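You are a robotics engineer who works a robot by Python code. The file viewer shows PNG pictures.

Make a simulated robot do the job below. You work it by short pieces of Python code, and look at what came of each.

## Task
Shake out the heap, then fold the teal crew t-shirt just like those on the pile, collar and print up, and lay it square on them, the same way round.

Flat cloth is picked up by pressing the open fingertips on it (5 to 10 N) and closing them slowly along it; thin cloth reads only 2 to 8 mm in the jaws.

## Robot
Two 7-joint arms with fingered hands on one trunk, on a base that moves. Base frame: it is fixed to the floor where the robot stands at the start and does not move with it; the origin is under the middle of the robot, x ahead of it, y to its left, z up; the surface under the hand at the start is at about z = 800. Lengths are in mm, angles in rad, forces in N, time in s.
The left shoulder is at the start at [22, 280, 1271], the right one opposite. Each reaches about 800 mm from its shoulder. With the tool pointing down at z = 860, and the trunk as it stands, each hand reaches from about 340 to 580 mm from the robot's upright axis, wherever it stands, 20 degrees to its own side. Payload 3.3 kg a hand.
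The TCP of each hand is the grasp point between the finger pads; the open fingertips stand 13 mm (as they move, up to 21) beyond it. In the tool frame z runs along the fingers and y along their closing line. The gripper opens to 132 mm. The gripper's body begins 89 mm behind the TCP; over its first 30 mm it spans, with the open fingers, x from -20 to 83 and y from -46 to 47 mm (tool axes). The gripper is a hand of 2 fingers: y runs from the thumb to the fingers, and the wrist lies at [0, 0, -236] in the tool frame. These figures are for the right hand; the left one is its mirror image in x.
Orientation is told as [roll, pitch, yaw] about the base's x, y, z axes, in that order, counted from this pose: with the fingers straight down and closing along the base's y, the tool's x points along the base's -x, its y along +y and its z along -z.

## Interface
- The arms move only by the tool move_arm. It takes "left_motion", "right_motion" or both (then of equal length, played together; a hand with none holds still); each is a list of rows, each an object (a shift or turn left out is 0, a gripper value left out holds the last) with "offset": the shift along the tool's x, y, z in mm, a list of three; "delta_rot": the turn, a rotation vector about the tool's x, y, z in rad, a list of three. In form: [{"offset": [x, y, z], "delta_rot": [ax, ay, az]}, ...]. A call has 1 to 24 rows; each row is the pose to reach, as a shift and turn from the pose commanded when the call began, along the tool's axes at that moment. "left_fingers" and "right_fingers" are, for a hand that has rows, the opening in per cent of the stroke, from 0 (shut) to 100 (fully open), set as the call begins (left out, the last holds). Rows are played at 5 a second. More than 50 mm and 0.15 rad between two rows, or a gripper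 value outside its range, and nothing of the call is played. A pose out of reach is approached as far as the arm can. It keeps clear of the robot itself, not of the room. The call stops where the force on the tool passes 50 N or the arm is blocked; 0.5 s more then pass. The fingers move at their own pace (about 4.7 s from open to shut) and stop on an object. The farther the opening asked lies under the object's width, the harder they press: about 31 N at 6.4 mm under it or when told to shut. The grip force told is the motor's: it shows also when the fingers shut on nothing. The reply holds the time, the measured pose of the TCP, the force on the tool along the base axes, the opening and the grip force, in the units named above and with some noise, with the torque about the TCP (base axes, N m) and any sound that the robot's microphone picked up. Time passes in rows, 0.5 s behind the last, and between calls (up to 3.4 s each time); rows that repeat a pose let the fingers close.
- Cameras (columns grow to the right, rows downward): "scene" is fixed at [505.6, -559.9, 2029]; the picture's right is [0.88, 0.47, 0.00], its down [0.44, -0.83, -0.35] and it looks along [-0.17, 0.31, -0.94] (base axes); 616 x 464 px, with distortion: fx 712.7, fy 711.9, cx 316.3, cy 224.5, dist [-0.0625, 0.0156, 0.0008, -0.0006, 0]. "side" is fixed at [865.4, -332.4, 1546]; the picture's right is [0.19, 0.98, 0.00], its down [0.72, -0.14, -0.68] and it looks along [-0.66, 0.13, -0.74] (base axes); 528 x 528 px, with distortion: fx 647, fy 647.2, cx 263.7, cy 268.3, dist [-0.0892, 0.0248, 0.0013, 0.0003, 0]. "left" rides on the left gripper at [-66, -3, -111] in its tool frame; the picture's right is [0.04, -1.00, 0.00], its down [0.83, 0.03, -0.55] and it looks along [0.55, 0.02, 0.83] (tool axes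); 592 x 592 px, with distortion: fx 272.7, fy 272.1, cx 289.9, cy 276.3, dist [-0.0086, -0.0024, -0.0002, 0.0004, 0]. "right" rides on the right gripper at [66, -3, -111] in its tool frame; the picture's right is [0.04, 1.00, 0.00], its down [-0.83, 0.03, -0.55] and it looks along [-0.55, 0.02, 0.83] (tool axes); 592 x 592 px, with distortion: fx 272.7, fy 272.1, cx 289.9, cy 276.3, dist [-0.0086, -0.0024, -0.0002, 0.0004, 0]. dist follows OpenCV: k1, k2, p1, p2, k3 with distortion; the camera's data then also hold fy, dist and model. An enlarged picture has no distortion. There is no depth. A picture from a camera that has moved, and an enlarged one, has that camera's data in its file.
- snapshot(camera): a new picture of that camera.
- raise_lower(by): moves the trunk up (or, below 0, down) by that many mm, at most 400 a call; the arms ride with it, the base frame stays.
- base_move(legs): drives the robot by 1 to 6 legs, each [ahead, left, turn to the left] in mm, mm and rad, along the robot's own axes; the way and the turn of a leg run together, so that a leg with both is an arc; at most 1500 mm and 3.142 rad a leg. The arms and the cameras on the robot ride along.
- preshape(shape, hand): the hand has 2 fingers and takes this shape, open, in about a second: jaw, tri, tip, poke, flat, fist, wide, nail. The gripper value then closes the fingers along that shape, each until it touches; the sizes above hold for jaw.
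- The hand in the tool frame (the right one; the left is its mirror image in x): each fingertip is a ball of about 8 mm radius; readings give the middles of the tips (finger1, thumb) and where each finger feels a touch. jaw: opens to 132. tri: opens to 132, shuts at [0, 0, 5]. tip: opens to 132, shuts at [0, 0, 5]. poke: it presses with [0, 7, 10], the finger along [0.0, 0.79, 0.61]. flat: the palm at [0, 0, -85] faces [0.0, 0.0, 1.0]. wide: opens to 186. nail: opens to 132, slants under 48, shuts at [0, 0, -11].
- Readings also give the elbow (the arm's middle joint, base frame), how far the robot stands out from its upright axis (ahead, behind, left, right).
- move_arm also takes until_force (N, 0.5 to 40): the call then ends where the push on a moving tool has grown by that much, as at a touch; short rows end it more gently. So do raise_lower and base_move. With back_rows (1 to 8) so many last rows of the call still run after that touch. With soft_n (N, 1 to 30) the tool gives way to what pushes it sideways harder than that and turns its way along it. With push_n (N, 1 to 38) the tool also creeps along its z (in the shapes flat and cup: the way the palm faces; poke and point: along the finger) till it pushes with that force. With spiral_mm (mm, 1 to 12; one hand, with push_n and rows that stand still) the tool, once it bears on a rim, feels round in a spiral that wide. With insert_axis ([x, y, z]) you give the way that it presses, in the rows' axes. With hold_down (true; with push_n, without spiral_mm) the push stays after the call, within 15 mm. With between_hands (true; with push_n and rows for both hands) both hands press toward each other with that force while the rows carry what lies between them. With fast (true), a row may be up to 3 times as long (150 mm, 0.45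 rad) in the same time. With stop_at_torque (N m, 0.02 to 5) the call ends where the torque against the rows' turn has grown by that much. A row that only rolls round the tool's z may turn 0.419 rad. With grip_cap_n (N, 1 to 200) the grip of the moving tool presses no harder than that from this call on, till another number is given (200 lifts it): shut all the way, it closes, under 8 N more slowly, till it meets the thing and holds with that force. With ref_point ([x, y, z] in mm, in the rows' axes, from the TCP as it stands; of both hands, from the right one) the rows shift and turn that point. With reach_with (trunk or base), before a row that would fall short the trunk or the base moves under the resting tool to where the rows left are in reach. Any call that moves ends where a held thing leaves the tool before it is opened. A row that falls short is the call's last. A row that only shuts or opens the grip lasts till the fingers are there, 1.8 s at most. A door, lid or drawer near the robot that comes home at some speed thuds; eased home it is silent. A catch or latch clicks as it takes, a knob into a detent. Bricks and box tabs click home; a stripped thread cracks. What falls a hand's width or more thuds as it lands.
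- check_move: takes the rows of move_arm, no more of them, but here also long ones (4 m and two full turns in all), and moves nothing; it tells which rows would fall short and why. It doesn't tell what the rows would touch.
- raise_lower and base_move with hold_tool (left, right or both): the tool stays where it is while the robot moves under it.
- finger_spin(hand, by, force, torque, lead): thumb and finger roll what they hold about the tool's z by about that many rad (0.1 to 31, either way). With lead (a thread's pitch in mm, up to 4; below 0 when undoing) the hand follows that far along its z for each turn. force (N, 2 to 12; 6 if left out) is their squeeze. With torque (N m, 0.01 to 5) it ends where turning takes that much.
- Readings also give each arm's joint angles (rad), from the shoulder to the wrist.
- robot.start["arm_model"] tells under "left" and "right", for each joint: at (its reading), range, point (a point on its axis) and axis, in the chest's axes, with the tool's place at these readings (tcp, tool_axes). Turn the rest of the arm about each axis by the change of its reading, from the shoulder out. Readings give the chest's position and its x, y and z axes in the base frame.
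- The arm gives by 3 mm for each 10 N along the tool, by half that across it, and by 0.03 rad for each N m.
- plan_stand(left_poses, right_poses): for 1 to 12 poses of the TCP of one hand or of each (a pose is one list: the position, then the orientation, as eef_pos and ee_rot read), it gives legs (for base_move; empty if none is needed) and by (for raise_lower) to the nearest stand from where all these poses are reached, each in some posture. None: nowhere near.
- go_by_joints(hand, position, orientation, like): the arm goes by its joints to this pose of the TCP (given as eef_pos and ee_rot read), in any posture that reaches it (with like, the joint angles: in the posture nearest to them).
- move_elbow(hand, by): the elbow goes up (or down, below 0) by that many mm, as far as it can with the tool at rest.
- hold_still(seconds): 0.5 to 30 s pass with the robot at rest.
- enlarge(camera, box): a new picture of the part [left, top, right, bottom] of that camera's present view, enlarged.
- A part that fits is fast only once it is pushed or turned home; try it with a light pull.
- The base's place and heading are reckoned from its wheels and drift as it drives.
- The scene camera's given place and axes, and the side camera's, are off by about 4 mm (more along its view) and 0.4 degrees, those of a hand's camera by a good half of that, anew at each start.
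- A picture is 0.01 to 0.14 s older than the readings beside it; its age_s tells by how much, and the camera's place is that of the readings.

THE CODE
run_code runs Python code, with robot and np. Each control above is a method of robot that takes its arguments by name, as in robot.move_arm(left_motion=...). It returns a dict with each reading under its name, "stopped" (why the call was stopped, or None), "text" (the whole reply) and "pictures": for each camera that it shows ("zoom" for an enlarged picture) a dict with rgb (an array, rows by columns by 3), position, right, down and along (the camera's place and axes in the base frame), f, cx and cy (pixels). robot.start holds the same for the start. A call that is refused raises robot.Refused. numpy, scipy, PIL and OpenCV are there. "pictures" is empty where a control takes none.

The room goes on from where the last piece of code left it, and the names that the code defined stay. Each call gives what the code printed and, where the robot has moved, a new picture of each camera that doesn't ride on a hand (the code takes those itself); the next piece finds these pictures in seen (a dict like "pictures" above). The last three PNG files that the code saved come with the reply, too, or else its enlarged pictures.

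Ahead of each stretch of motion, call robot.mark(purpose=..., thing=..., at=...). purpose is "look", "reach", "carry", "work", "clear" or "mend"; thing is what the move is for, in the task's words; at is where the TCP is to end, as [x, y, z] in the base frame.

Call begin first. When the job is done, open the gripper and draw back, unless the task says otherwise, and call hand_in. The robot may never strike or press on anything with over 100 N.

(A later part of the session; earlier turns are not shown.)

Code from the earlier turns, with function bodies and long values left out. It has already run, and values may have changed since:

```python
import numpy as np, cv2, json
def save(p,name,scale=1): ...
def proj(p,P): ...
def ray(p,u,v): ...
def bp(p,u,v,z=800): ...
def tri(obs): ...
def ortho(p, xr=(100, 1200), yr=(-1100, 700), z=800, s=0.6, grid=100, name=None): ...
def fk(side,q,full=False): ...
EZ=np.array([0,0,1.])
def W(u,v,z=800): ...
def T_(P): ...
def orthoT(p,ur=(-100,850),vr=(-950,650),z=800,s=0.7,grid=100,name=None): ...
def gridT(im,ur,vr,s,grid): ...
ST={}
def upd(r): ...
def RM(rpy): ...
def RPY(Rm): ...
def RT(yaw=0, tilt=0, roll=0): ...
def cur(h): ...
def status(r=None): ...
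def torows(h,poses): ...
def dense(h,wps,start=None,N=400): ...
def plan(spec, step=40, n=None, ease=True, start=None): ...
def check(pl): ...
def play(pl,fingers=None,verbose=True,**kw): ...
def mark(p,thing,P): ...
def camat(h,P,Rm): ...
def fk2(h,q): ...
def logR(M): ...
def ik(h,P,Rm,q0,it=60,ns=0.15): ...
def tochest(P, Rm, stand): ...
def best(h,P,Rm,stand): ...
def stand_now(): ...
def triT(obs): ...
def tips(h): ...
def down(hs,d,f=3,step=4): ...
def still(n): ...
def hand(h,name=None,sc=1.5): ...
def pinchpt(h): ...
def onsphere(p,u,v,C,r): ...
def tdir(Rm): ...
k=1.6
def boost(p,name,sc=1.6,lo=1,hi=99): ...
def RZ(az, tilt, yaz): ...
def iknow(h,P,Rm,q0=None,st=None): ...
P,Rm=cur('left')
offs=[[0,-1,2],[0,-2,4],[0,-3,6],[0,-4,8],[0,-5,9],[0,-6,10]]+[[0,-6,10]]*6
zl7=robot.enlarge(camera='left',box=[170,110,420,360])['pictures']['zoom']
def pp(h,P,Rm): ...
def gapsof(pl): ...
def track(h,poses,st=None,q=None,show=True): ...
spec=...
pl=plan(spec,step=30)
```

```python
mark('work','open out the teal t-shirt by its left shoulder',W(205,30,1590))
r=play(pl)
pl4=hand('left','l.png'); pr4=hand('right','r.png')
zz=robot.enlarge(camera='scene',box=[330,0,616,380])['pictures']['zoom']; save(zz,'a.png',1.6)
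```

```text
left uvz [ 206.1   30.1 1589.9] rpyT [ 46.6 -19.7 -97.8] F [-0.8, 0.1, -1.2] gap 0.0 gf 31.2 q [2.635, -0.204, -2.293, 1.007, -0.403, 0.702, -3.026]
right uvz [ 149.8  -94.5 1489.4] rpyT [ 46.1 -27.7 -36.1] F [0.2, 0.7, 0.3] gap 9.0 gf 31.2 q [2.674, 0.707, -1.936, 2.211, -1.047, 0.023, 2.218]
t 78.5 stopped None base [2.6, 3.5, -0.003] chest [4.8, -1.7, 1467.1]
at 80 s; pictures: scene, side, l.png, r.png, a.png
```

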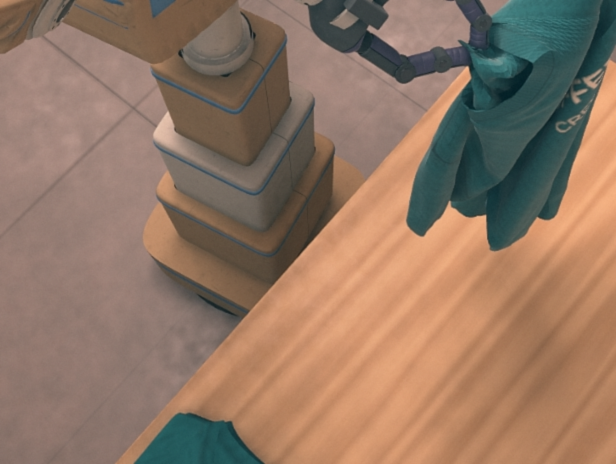

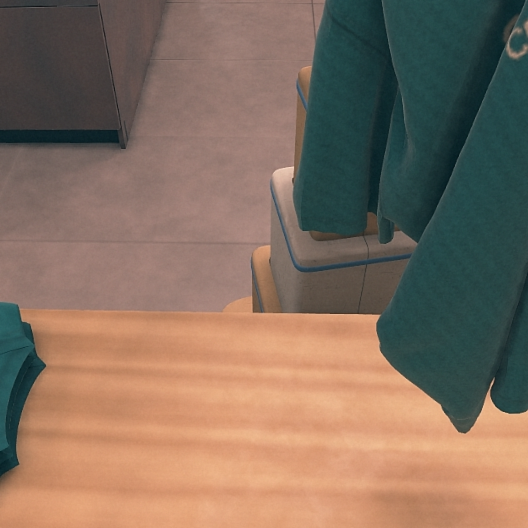

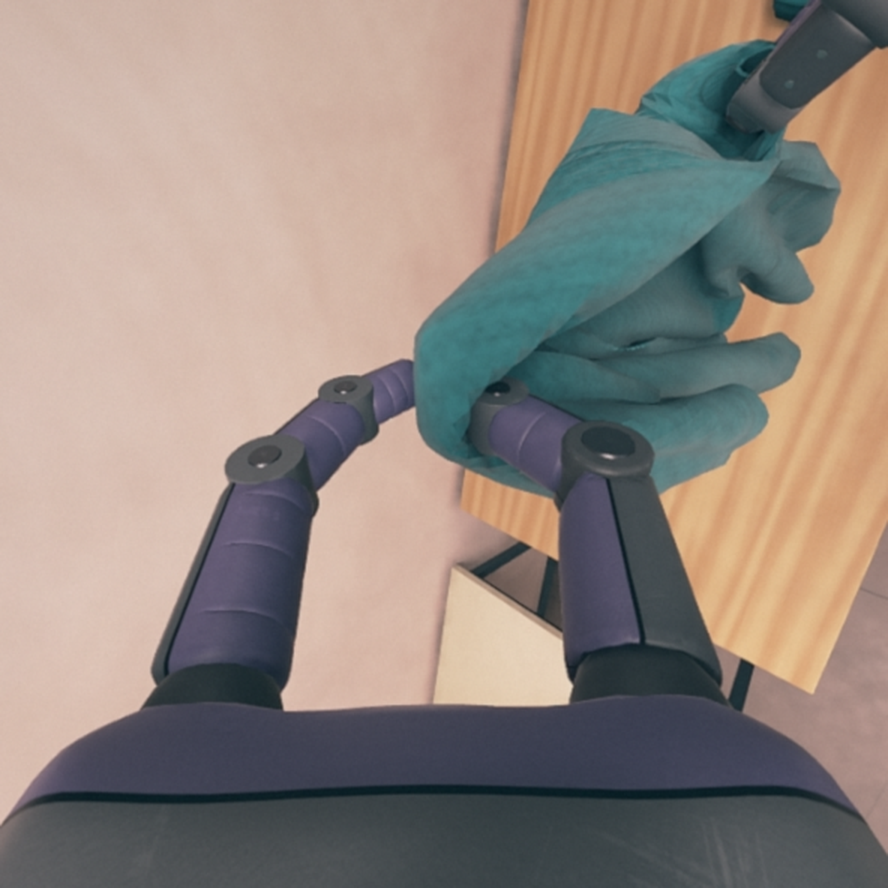

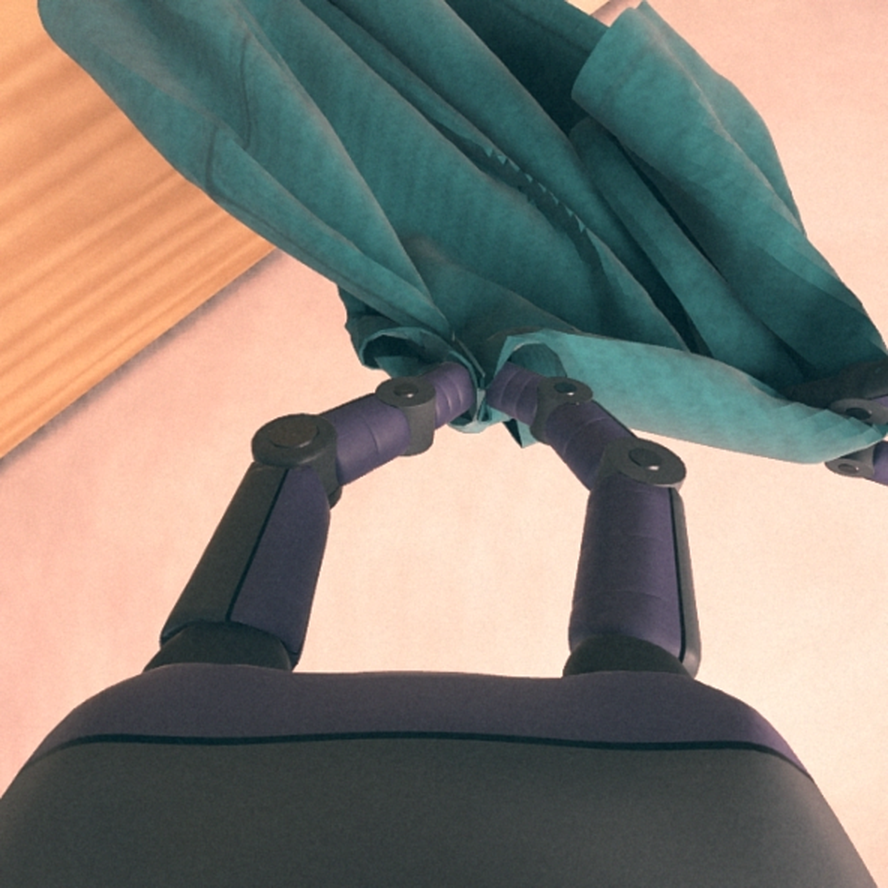

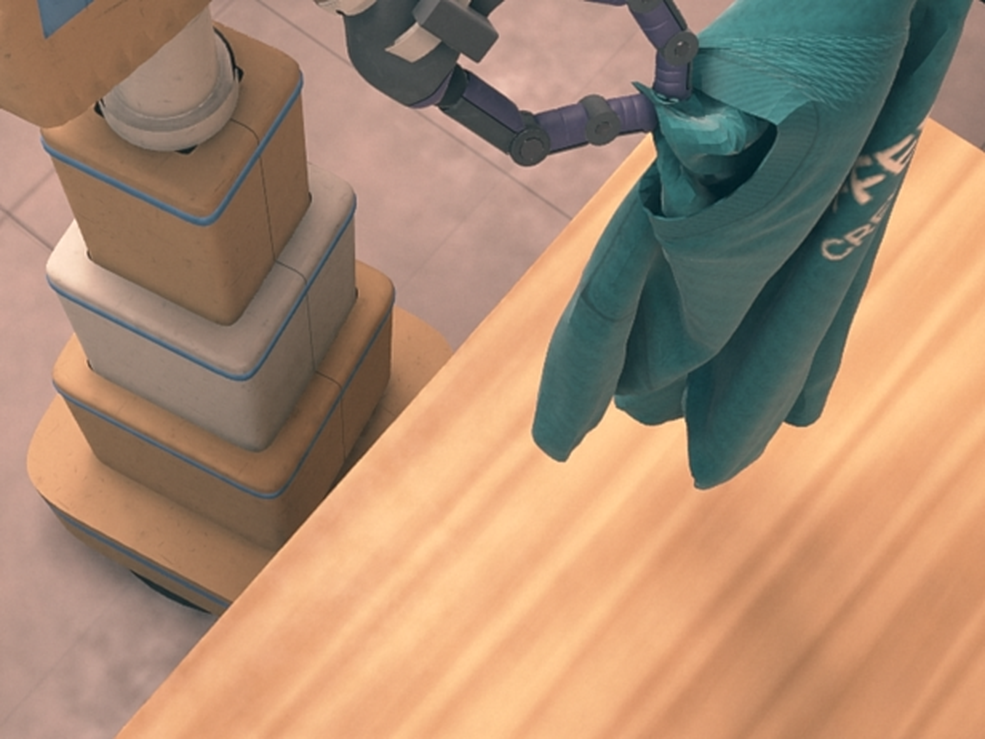

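```python
P,Rm=cur('right')
pl=plan({'right':[(P-tdir(Rm)*35+EZ*5,Rm),(W(85,-175,1400),RZ(45,62,120)),(W(85,-175,1230),RT(55,70))]},step=30)
pl={'right':[(P,Rm)]*3+pl['right']}
track('right',pl['right']); rr=check(pl)
if 'every row is in reach' in rr['text']:
    mark('reach','right shoulder of the hanging teal t-shirt',W(170,-50,1160))
    r=play(pl,fingers={'right':55}); upd(robot.hold_still(seconds=2))
    pr5=hand('right','r.png'); pl5=hand('left','l.png')
    zz=robot.enlarge(camera='scene',box=[330,0,616,380])['pictures']['zoom']; save(zz,'a.png',1.6)
```

```text
right maxerr 49.8 minmargin 0.00 qend [ 0.32  1.56 -1.11  2.33  0.24 -0.04 -0.53]
20 rows; right hand would fall short: row 9, 10, 11, 12, 13, 14, 15, 16, 17, 18, 19, 20 (row 9: joint 4 at its end (1 is at the shoulder); short by 17.0 mm and 0.07 rad; another posture of the arm reaches the last pose; with reach_with the robot looks for a place from which the rows are in reach)
right fingertips at the last pose, as now bent (base frame): [[352.0, -235.0, 1229.0], [361.0, -249.0, 1230.0]]
at 82 s; pictures: scene, side
```

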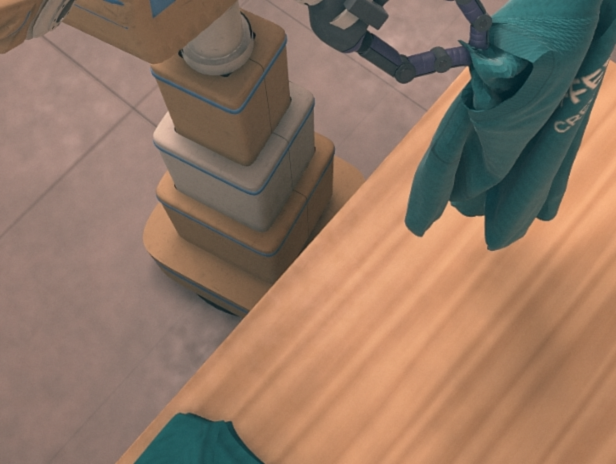

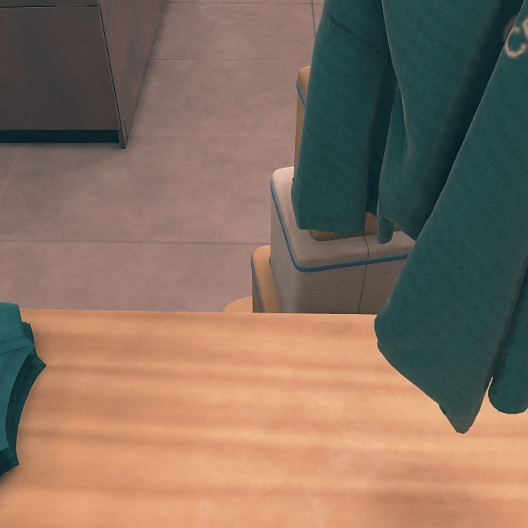

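```python
P,Rm=cur('right')
pl=plan({'right':[(W(135,-135,1470),RZ(30,50,84)),(W(135,-165,1340),RZ(38,50,110)),(W(115,-165,1215),RT(52,62))]},step=30)
pl={'right':[(P,Rm)]*4+pl['right']}
track('right',pl['right']); rr=check(pl)
if 'every row is in reach' in rr['text']:
    mark('reach','right shoulder of the hanging teal t-shirt',W(170,-50,1160))
    r=play(pl,fingers={'right':55}); upd(robot.hold_still(seconds=2))
    pr5=hand('right','r.png'); pl5=hand('left','l.png')
    zz=robot.enlarge(camera='scene',box=[330,0,616,380])['pictures']['zoom']; save(zz,'a.png',1.6)
```

```text
right maxerr 0.0 minmargin 0.03 qend [ 0.96  1.46 -1.53  2.3  -0.04 -0.23 -0.35]
20 rows; every row is in reach
right fingertips at the last pose, as now bent (base frame): [[384.0, -230.0, 1213.0], [393.0, -245.0, 1215.0]]
left uvz [ 206.4   29.  1590.4] rpyT [ 46.6 -19.7 -97.8] F [-0.4, 0.5, -0.8] gap 0.0 gf 31.0 q [2.634, -0.202, -2.297, 1.004, -0.4, 0.703, -3.026]
right uvz [ 116.2 -165.7 1215. ] rpyT [ -0.3 -61.9  52.3] F [-0.3, 0.2, 0.1] gap 73.6 gf 0.1 q [1.517, 1.452, -2.131, 2.325, 0.038, -0.25, -0.344]
t 87.9 stopped None base [2.6, 3.5, -0.003] chest [4.2, -3.3, 1466.9]
at 90 s; pictures: scene, side, r.png, l.png, a.png
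```

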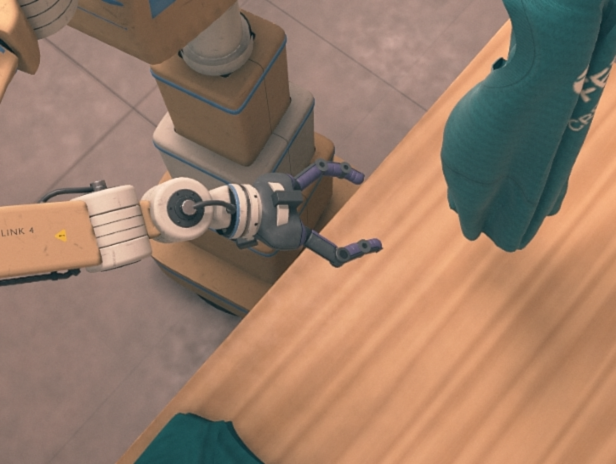

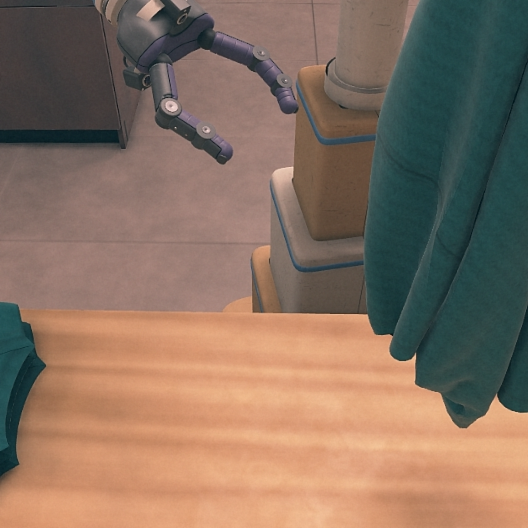

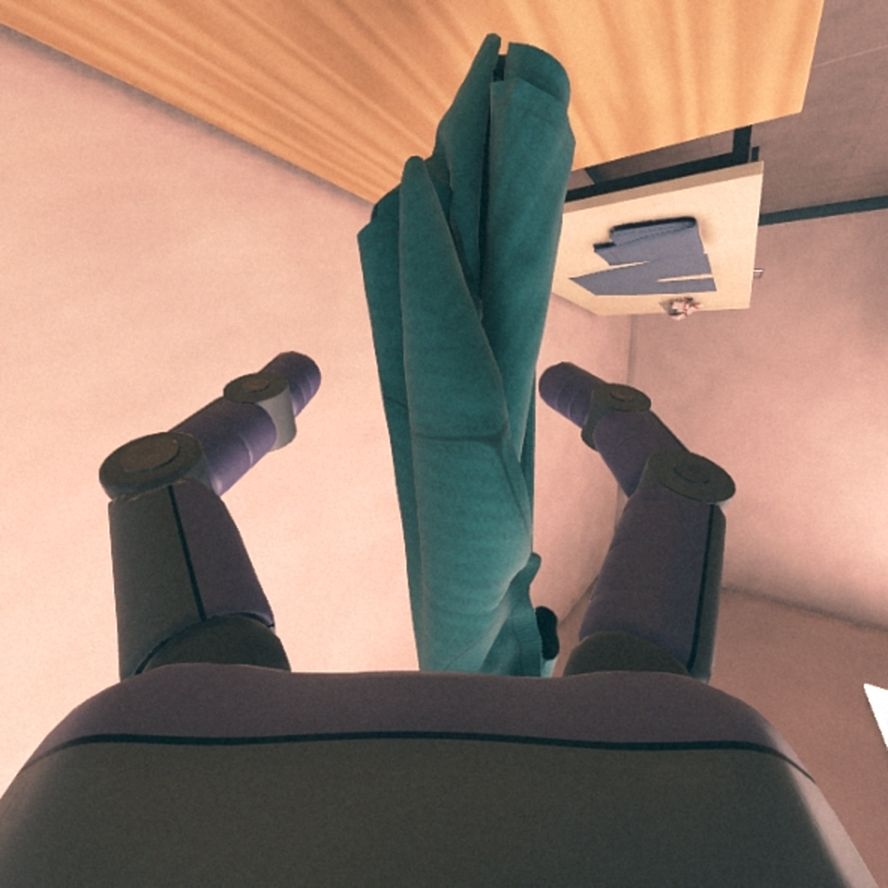

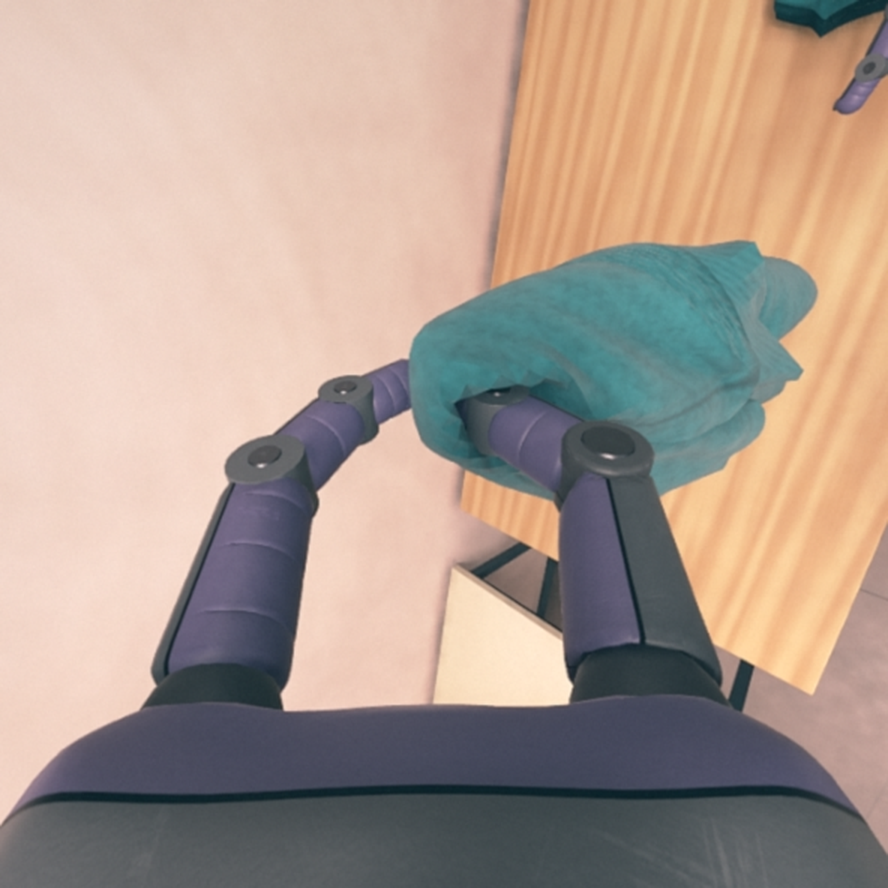

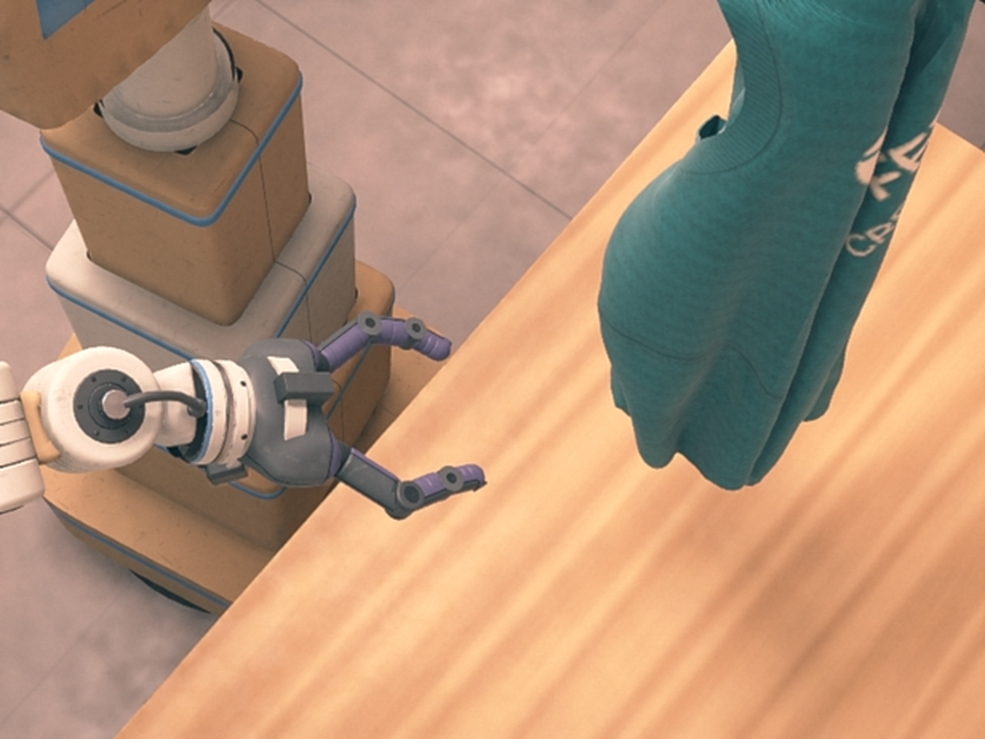

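```python
zr=robot.enlarge(camera='right',box=[200,190,440,430])['pictures']['zoom']; save(zr,'r.png',1.6)
zs=robot.enlarge(camera='side',box=[330,60,528,258])['pictures']['zoom']; boost(zs,'b.png')
zz=robot.enlarge(camera='scene',box=[420,60,580,240])['pictures']['zoom']; boost(zz,'a.png')
```

```text
at 90 s; pictures: r.png, b.png, a.png
```

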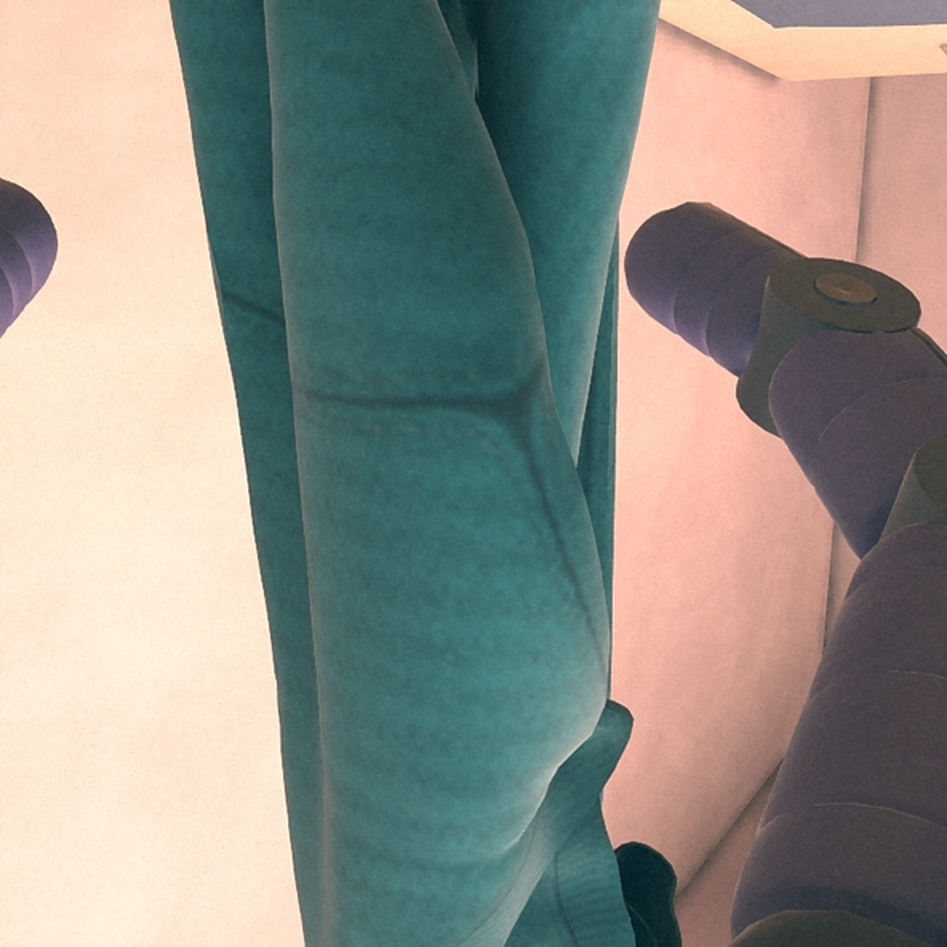

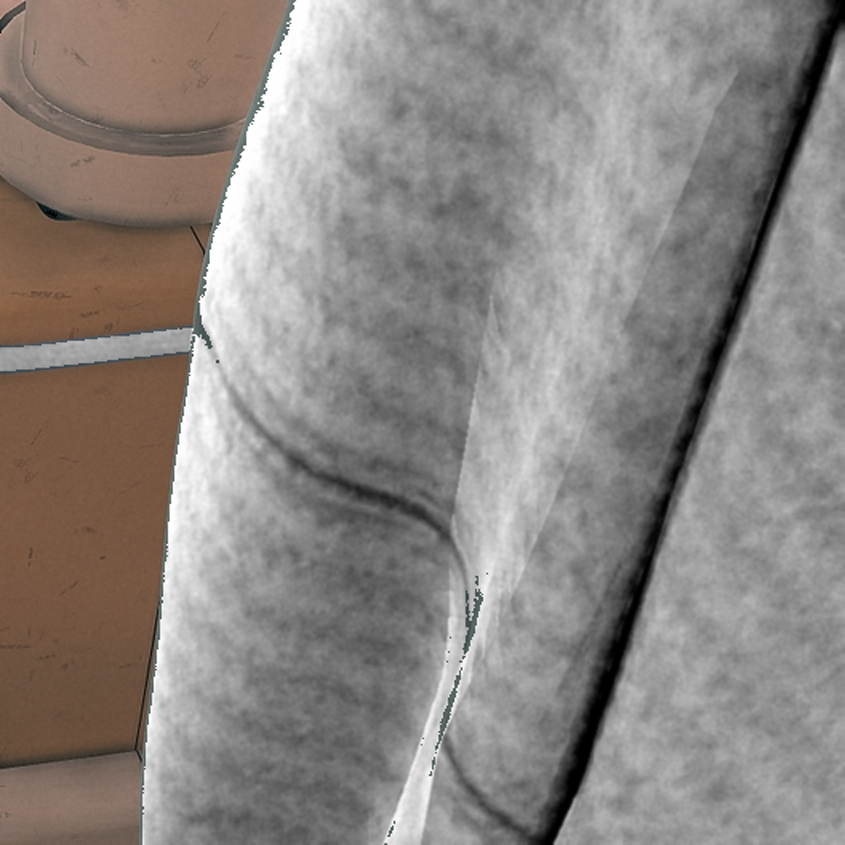

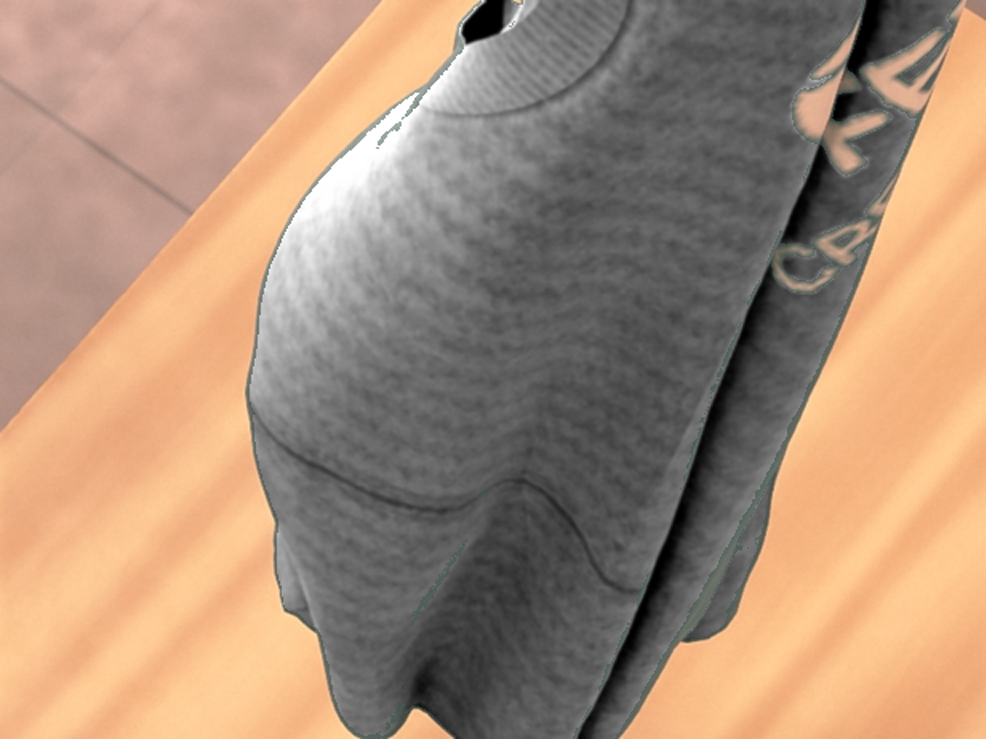

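```python
P,Rm=cur('right'); A=pinchpt('left')
def rep(nm,obs,h='right'):
    X,res=tri(obs); P,Rm=cur(h); print(nm,T_(X).round(0),np.round(res,1),'tool',(Rm.T@(X-P)).round(0)); return X
B=rep('tip',[(zr,520/k,408/k),(zz,250/k,405/k)])
rep('tip side',[(zr,470/k,404/k),(zs,198/k,320/k)])
rep('tip fixed',[(zz,255/k,425/k),(zs,198/k,320/k)])
rep('fold',[(zr,298/k,395/k),(zz,430/k,510/k),(zs,380/k,497/k)])
rep('valley',[(zz,520/k,481/k),(zs,470/k,600/k)])
print(np.linalg.norm(A-B))
# calibrate the fixed cameras on the right fingertips
for i,t in enumerate(ST['right_fingertips']):
    X=P+Rm@np.array(t); print(i,proj(seen['scene'],X).round(1),proj(seen['side'],X).round(1),(proj(pr5,X)*1.5).round(0))
```

```text
tip [ 155.  -54. 1244.] [3.8 3.8] tool [-78.  38.  85.]
tip side [ 160.  -65. 1242.] [2.5 2.5] tool [-74.  28.  81.]
tip fixed [ 164.  -63. 1243.] [2.5 2.5] tool [-77.  25.  84.]
fold [ 222.  -46. 1248.] [2.8 5.7 5.7] tool [-104.  -11.  125.]
valley [ 235.  -23. 1235.] [2.1 2.1] tool [-105.   -6.  154.]
355.53566833371616
0 [352.9 177. ] [288.9 106.4] [570. 395.]
1 [369.2 243.3] [223.5 153. ] [295. 384.]
at 90 s; pictures: none, as the robot has not moved
```

```python
for z in(900,1000,1100,1240): print(z,[T_(bp(pl5,u/1.5,v/1.5,z))[:2].round(0) for u,v in[(815,292),(765,420),(780,345),(780,258)]])
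B=W(157,-58,1241); Rr=RT(12,68)
pl=plan({'right':[(B-tdir(Rr)*55,Rr)]},step=22); check(plan({'right':[(B-tdir(Rr)*55,Rr),(B+tdir(Rr)*25,Rr)]}))
r=play(pl,fingers={'right':42})
zr2=robot.enlarge(camera='right',box=[150,100,450,400])['pictures']['zoom']; save(zr2,'r.png',1.6)
zz2=robot.enlarge(camera='scene',box=[350,60,550,240])['pictures']['zoom']; save(zz2,'a.png',1.6)
```

```text
900 [array([160., -81.]), array([170., 107.]), array([180.,  -4.]), array([ 210., -125.])]
1000 [array([155., -70.]), array([164.,  94.]), array([172.,  -3.]), array([ 199., -109.])]
1100 [array([150., -59.]), array([157.,  81.]), array([165.,  -2.]), array([187., -92.])]
1240 [array([142., -44.]), array([148.,  62.]), array([154.,  -1.]), array([171., -69.])]
9 rows; right hand would fall short: row 3, 4, 5, 6, 7, 8 (row 3: joint 4 at its end (1 is at the shoulder); short by 22.0 mm and 0.105 rad; another posture of the arm reaches the last pose; with reach_with the robot looks for a place from which the rows are in reach)
right fingertips at the last pose, as now bent (base frame): [[486.0, -109.0, 1230.0], [487.0, -199.0, 1230.0]]
left uvz [ 206.4   29.3 1590.4] rpyT [ 46.6 -19.7 -97.8] F [-0.2, 0.3, -0.8] gap 0.0 gf 30.6 q [2.635, -0.204, -2.297, 1.004, -0.401, 0.703, -3.026]
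right uvz [ 113.2 -129.4 1233. ] rpyT [ -0.6 -64.1  37.7] F [0.0, 0.2, 0.0] gap 54.4 gf 0.0 q [1.285, 1.213, -2.101, 2.519, 0.52, -0.831, -0.555]
t 91.2 stopped None base [2.6, 3.5, -0.003] chest [4.5, -2.6, 1466.9]
at 91 s; pictures: scene, side, r.png, a.png
```

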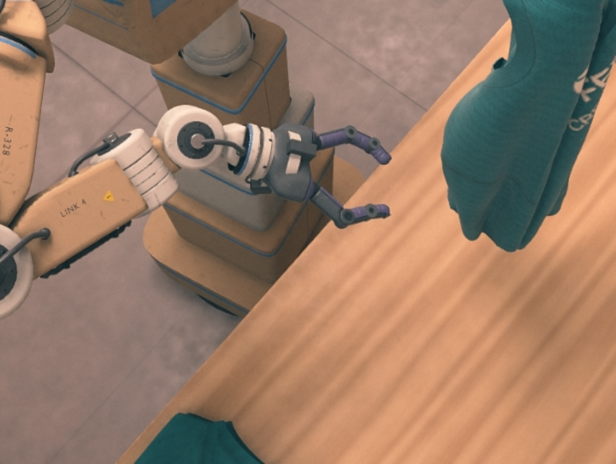

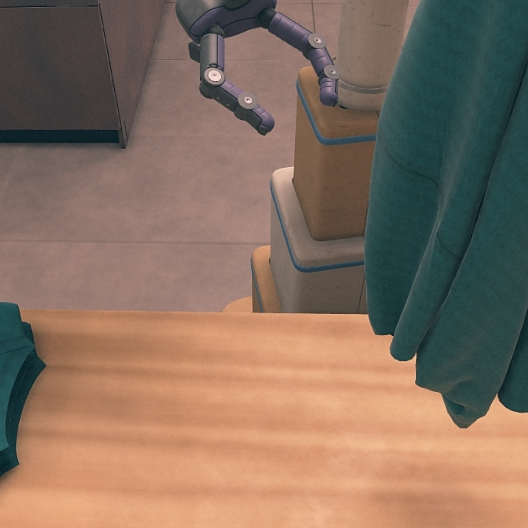

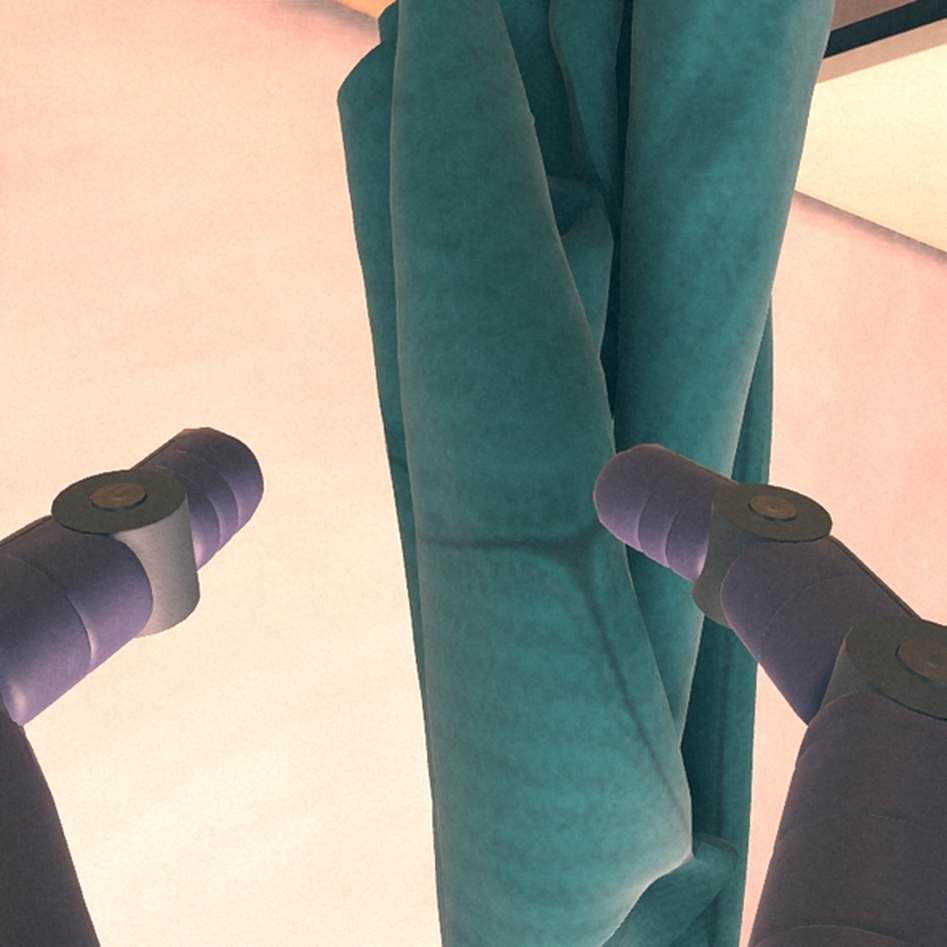

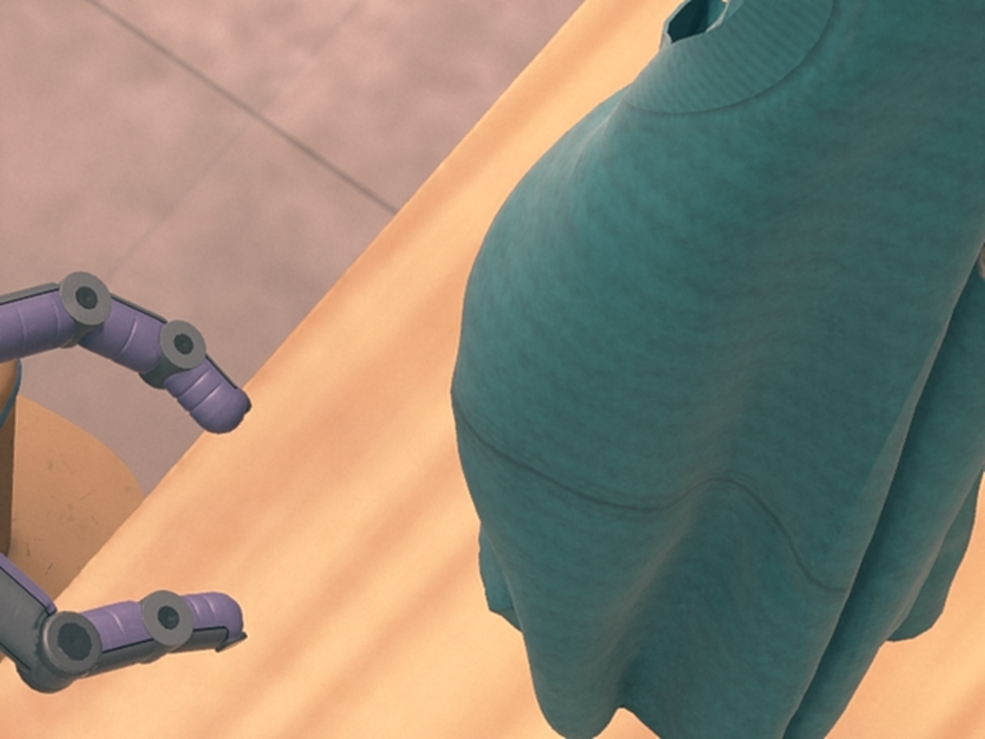

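```python
B=rep('tip',[(zr,521/k,408/k),(zr2,577/k,549/k)])
rep('edge',[(zr,542/k,360/k),(zr2,612/k,520/k)])
rep('fold',[(zr,296/k,395/k),(zr2,416/k,537/k)])
rep('collar',[(zr,630/k,712/k),(zr2,737/k,848/k)])
def ok(pl):
    rr=check(pl); return 'every row is in reach' in rr['text']
for yaw,tilt in((25,50),(15,45),(20,55),(30,60)):
    Rr=RT(yaw,tilt); hz=np.array([*tdir(Rr)[:2],0]); hz/=np.linalg.norm(hz)
    pl=plan({'right':[(B-hz*30+EZ*5,Rr),(B+hz*22-EZ*0,Rr)]},step=15); print(yaw,tilt); track('right',pl['right']); ok(pl)
```

```text
tip [ 147.  -61. 1244.] [0.3 0.3] tool [-40.  34.  57.]
edge [ 151.  -45. 1237.] [1.8 1.8] tool [-39.  44.  72.]
fold [ 212.  -60. 1249.] [0.1 0.1] tool [-67.  -5. 102.]
collar [ 152.   26. 1344.] [0. 0.] tool [-155.  100.   64.]
25 50
right maxerr 6.6 minmargin 0.00 qend [ 1.9   0.44 -2.03  2.21 -1.04 -0.81  1.43]
12 rows; right hand would fall short: row 1, 2, 3, 4, 5, 6, 7, 8, 9, 10 (row 1: joint 4 at its end (1 is at the shoulder); short by 5.0 mm and 0.017 rad; another posture of the arm reaches the last pose; with reach_with the robot looks for a place from which the rows are in reach)
right fingertips at the last pose, as now bent (base frame): [[465.0, -115.0, 1241.0], [481.0, -184.0, 1241.0]]
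15 45
right maxerr 8.9 minmargin 0.00 qend [ 2.05  0.23 -2.14  2.13 -1.12 -0.6   1.8 ]
16 rows; right hand would fall short: row 1, 2, 3, 4, 5, 6, 7, 8, 9, 10, 11, 12, 13, 14, 15, 16 (row 1: joint 4 at its end (1 is at the shoulder); short by 4.0 mm and 0.017 rad; another posture of the arm reaches the last pose; with reach_with the robot looks for a place from which the rows are in reach)
right fingertips at the last pose, as now bent (base frame): [[471.0, -119.0, 1240.0], [475.0, -190.0, 1241.0]]
20 55
right maxerr 8.4 minmargin 0.00 qend [ 0.58  0.46 -0.97  2.25  0.47 -1.56 -1.09]
13 rows; right hand would fall short: row 1, 2, 3, 4, 5, 6, 7, 8, 9, 10, 11, 12, 13 (row 1: joint 4 at its end (1 is at the shoulder); short by 5.0 mm and 0.017 rad; another posture of the arm reaches the last pose; with reach_with the robot looks for a place from which the rows are in reach)
right fingertips at the last pose, as now bent (base frame): [[469.0, -117.0, 1241.0], [478.0, -187.0, 1242.0]]
30 60
right maxerr 3.0 minmargin 0.00 qend [ 1.47  0.74 -1.72  2.28 -0.71 -1.1   0.7 ]
9 rows; right hand would fall short: row 1, 2, 3, 4, 5 (row 1: joint 4 at its end (1 is at the shoulder); short by 8.0 mm and 0.017 rad; another posture of the arm reaches the last pose; with reach_with the robot looks for a place from which the rows are in reach)
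right fingertips at the last pose, as now bent (base frame): [[462.0, -114.0, 1241.0], [483.0, -181.0, 1242.0]]
at 91 s; pictures: scene, side
```

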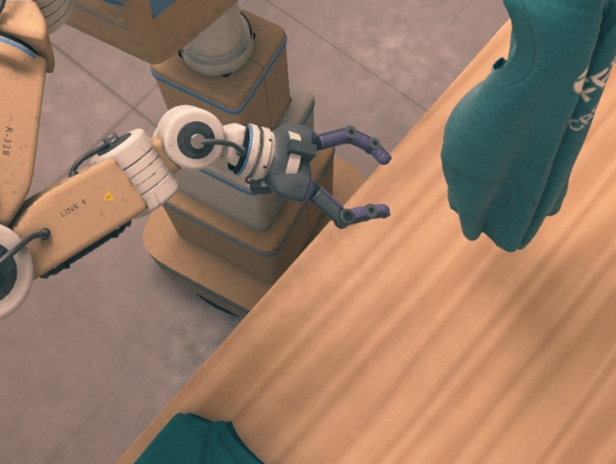

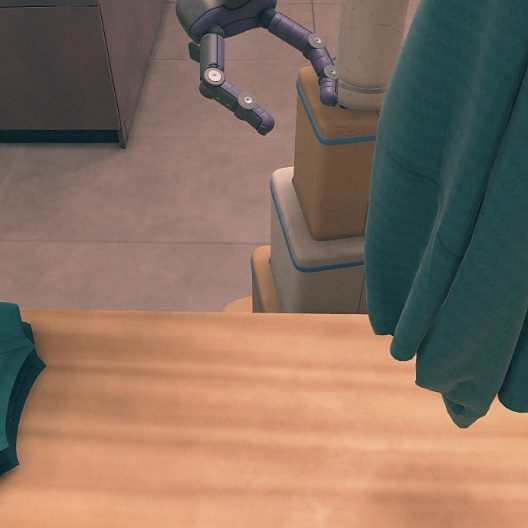

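```python
G=W(170,-56,1243)
pl=plan({'right':[(W(118,-98,1238),RT(36,76)),(W(128,-68,1242),RT(28,85)),(G,RT(15,86))]},step=16); track('right',pl['right'])
if ok(pl):
    mark('reach','right shoulder of the hanging teal t-shirt',G)
    r=play(pl,fingers={'right':45})
    zr3=robot.enlarge(camera='right',box=[150,100,450,400])['pictures']['zoom']; save(zr3,'r.png',1.6)
    zz3=robot.enlarge(camera='scene',box=[350,60,550,240])['pictures']['zoom']; save(zz3,'a.png',1.6)
```

```text
right maxerr 0.0 minmargin 0.02 qend [ 0.01  0.16 -0.8   2.11  0.83 -0.46 -1.79]
15 rows; every row is in reach
right fingertips at the last pose, as now bent (base frame): [[474.0, -119.0, 1242.0], [477.0, -190.0, 1243.0]]
left uvz [ 206.1   29.3 1590.4] rpyT [ 46.6 -19.7 -97.8] F [-0.4, 0.2, -1.0] gap 0.0 gf 31.2 q [2.634, -0.209, -2.297, 0.997, -0.401, 0.707, -3.025]
right uvz [ 169.   -55.4 1243. ] rpyT [ -2.3 -86.1  17.3] F [-0.5, 0.1, 0.0] gap 58.6 gf 0.0 q [0.452, 0.387, -1.431, 2.08, 1.45, -0.586, -1.682]
t 94.7 stopped None base [2.6, 3.5, -0.003] chest [4.5, -1.3, 1466.8]
at 95 s; pictures: scene, side, r.png, a.png
```

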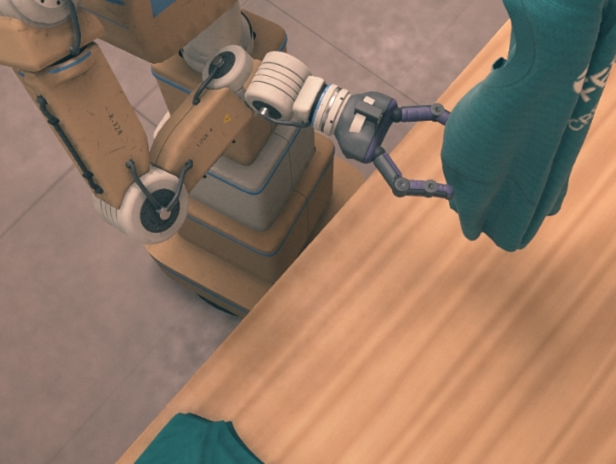

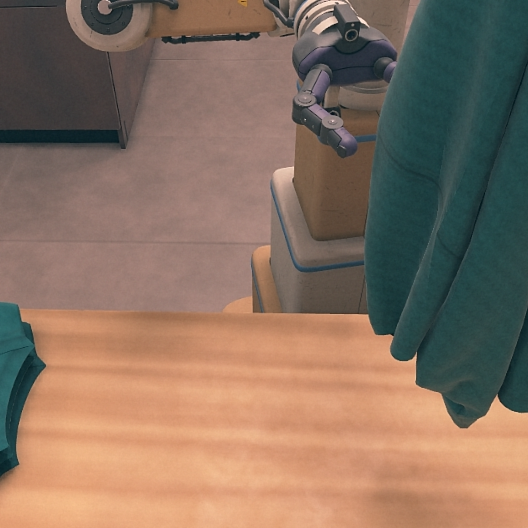

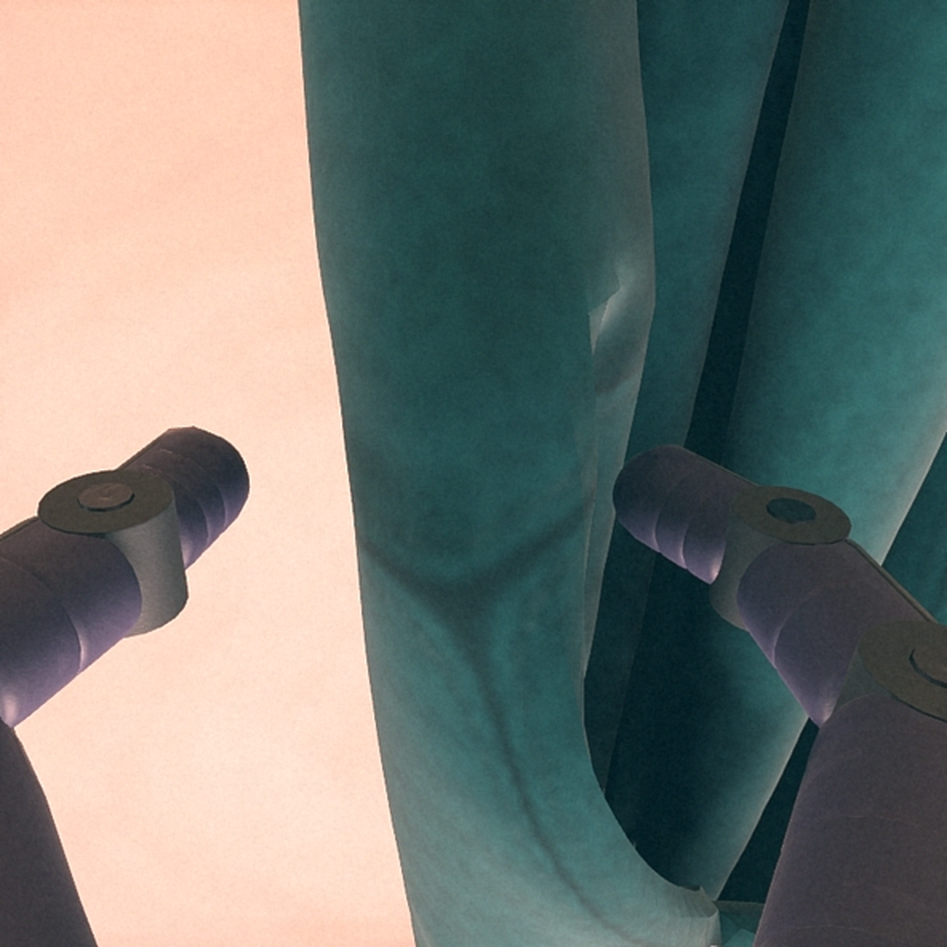

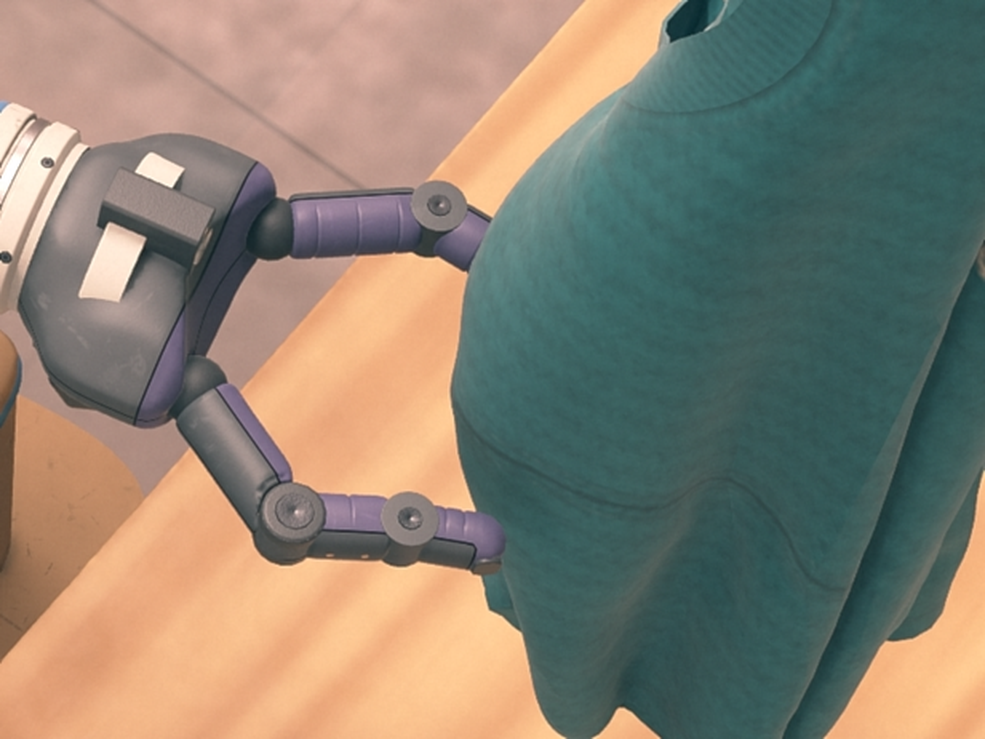

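```python
r=upd(robot.move_arm(right_motion=still(10),right_fingers=0)); status(); print(ST['right_fingertips'],ST['right_elbow'])
zr3=robot.enlarge(camera='right',box=[150,100,450,400])['pictures']['zoom']; save(zr3,'r.png',1.6)
print(np.linalg.norm(pinchpt('left')-pinchpt('right')))
```

```text
left uvz [ 206.1   29.2 1590.4] rpyT [ 46.6 -19.7 -97.8] F [-0.3, 0.2, -1.0] gap 0.0 gf 31.1 q [2.634, -0.209, -2.297, 0.997, -0.401, 0.707, -3.025]
right uvz [ 169.4  -55.7 1242.7] rpyT [ -1.7 -86.1  16.8] F [-0.1, 0.4, 0.4] gap 0.0 gf 31.1 q [0.452, 0.387, -1.433, 2.079, 1.449, -0.586, -1.677]
t 99.2 stopped None base [2.6, 3.5, -0.003] chest [4.4, -1.4, 1466.7]
[[0.5, 7.6, 7.4], [0.9, -7.7, 6.2]] [146.0, -364.0, 1217.1]
355.133376272887
at 99 s; pictures: scene, side, r.png
```

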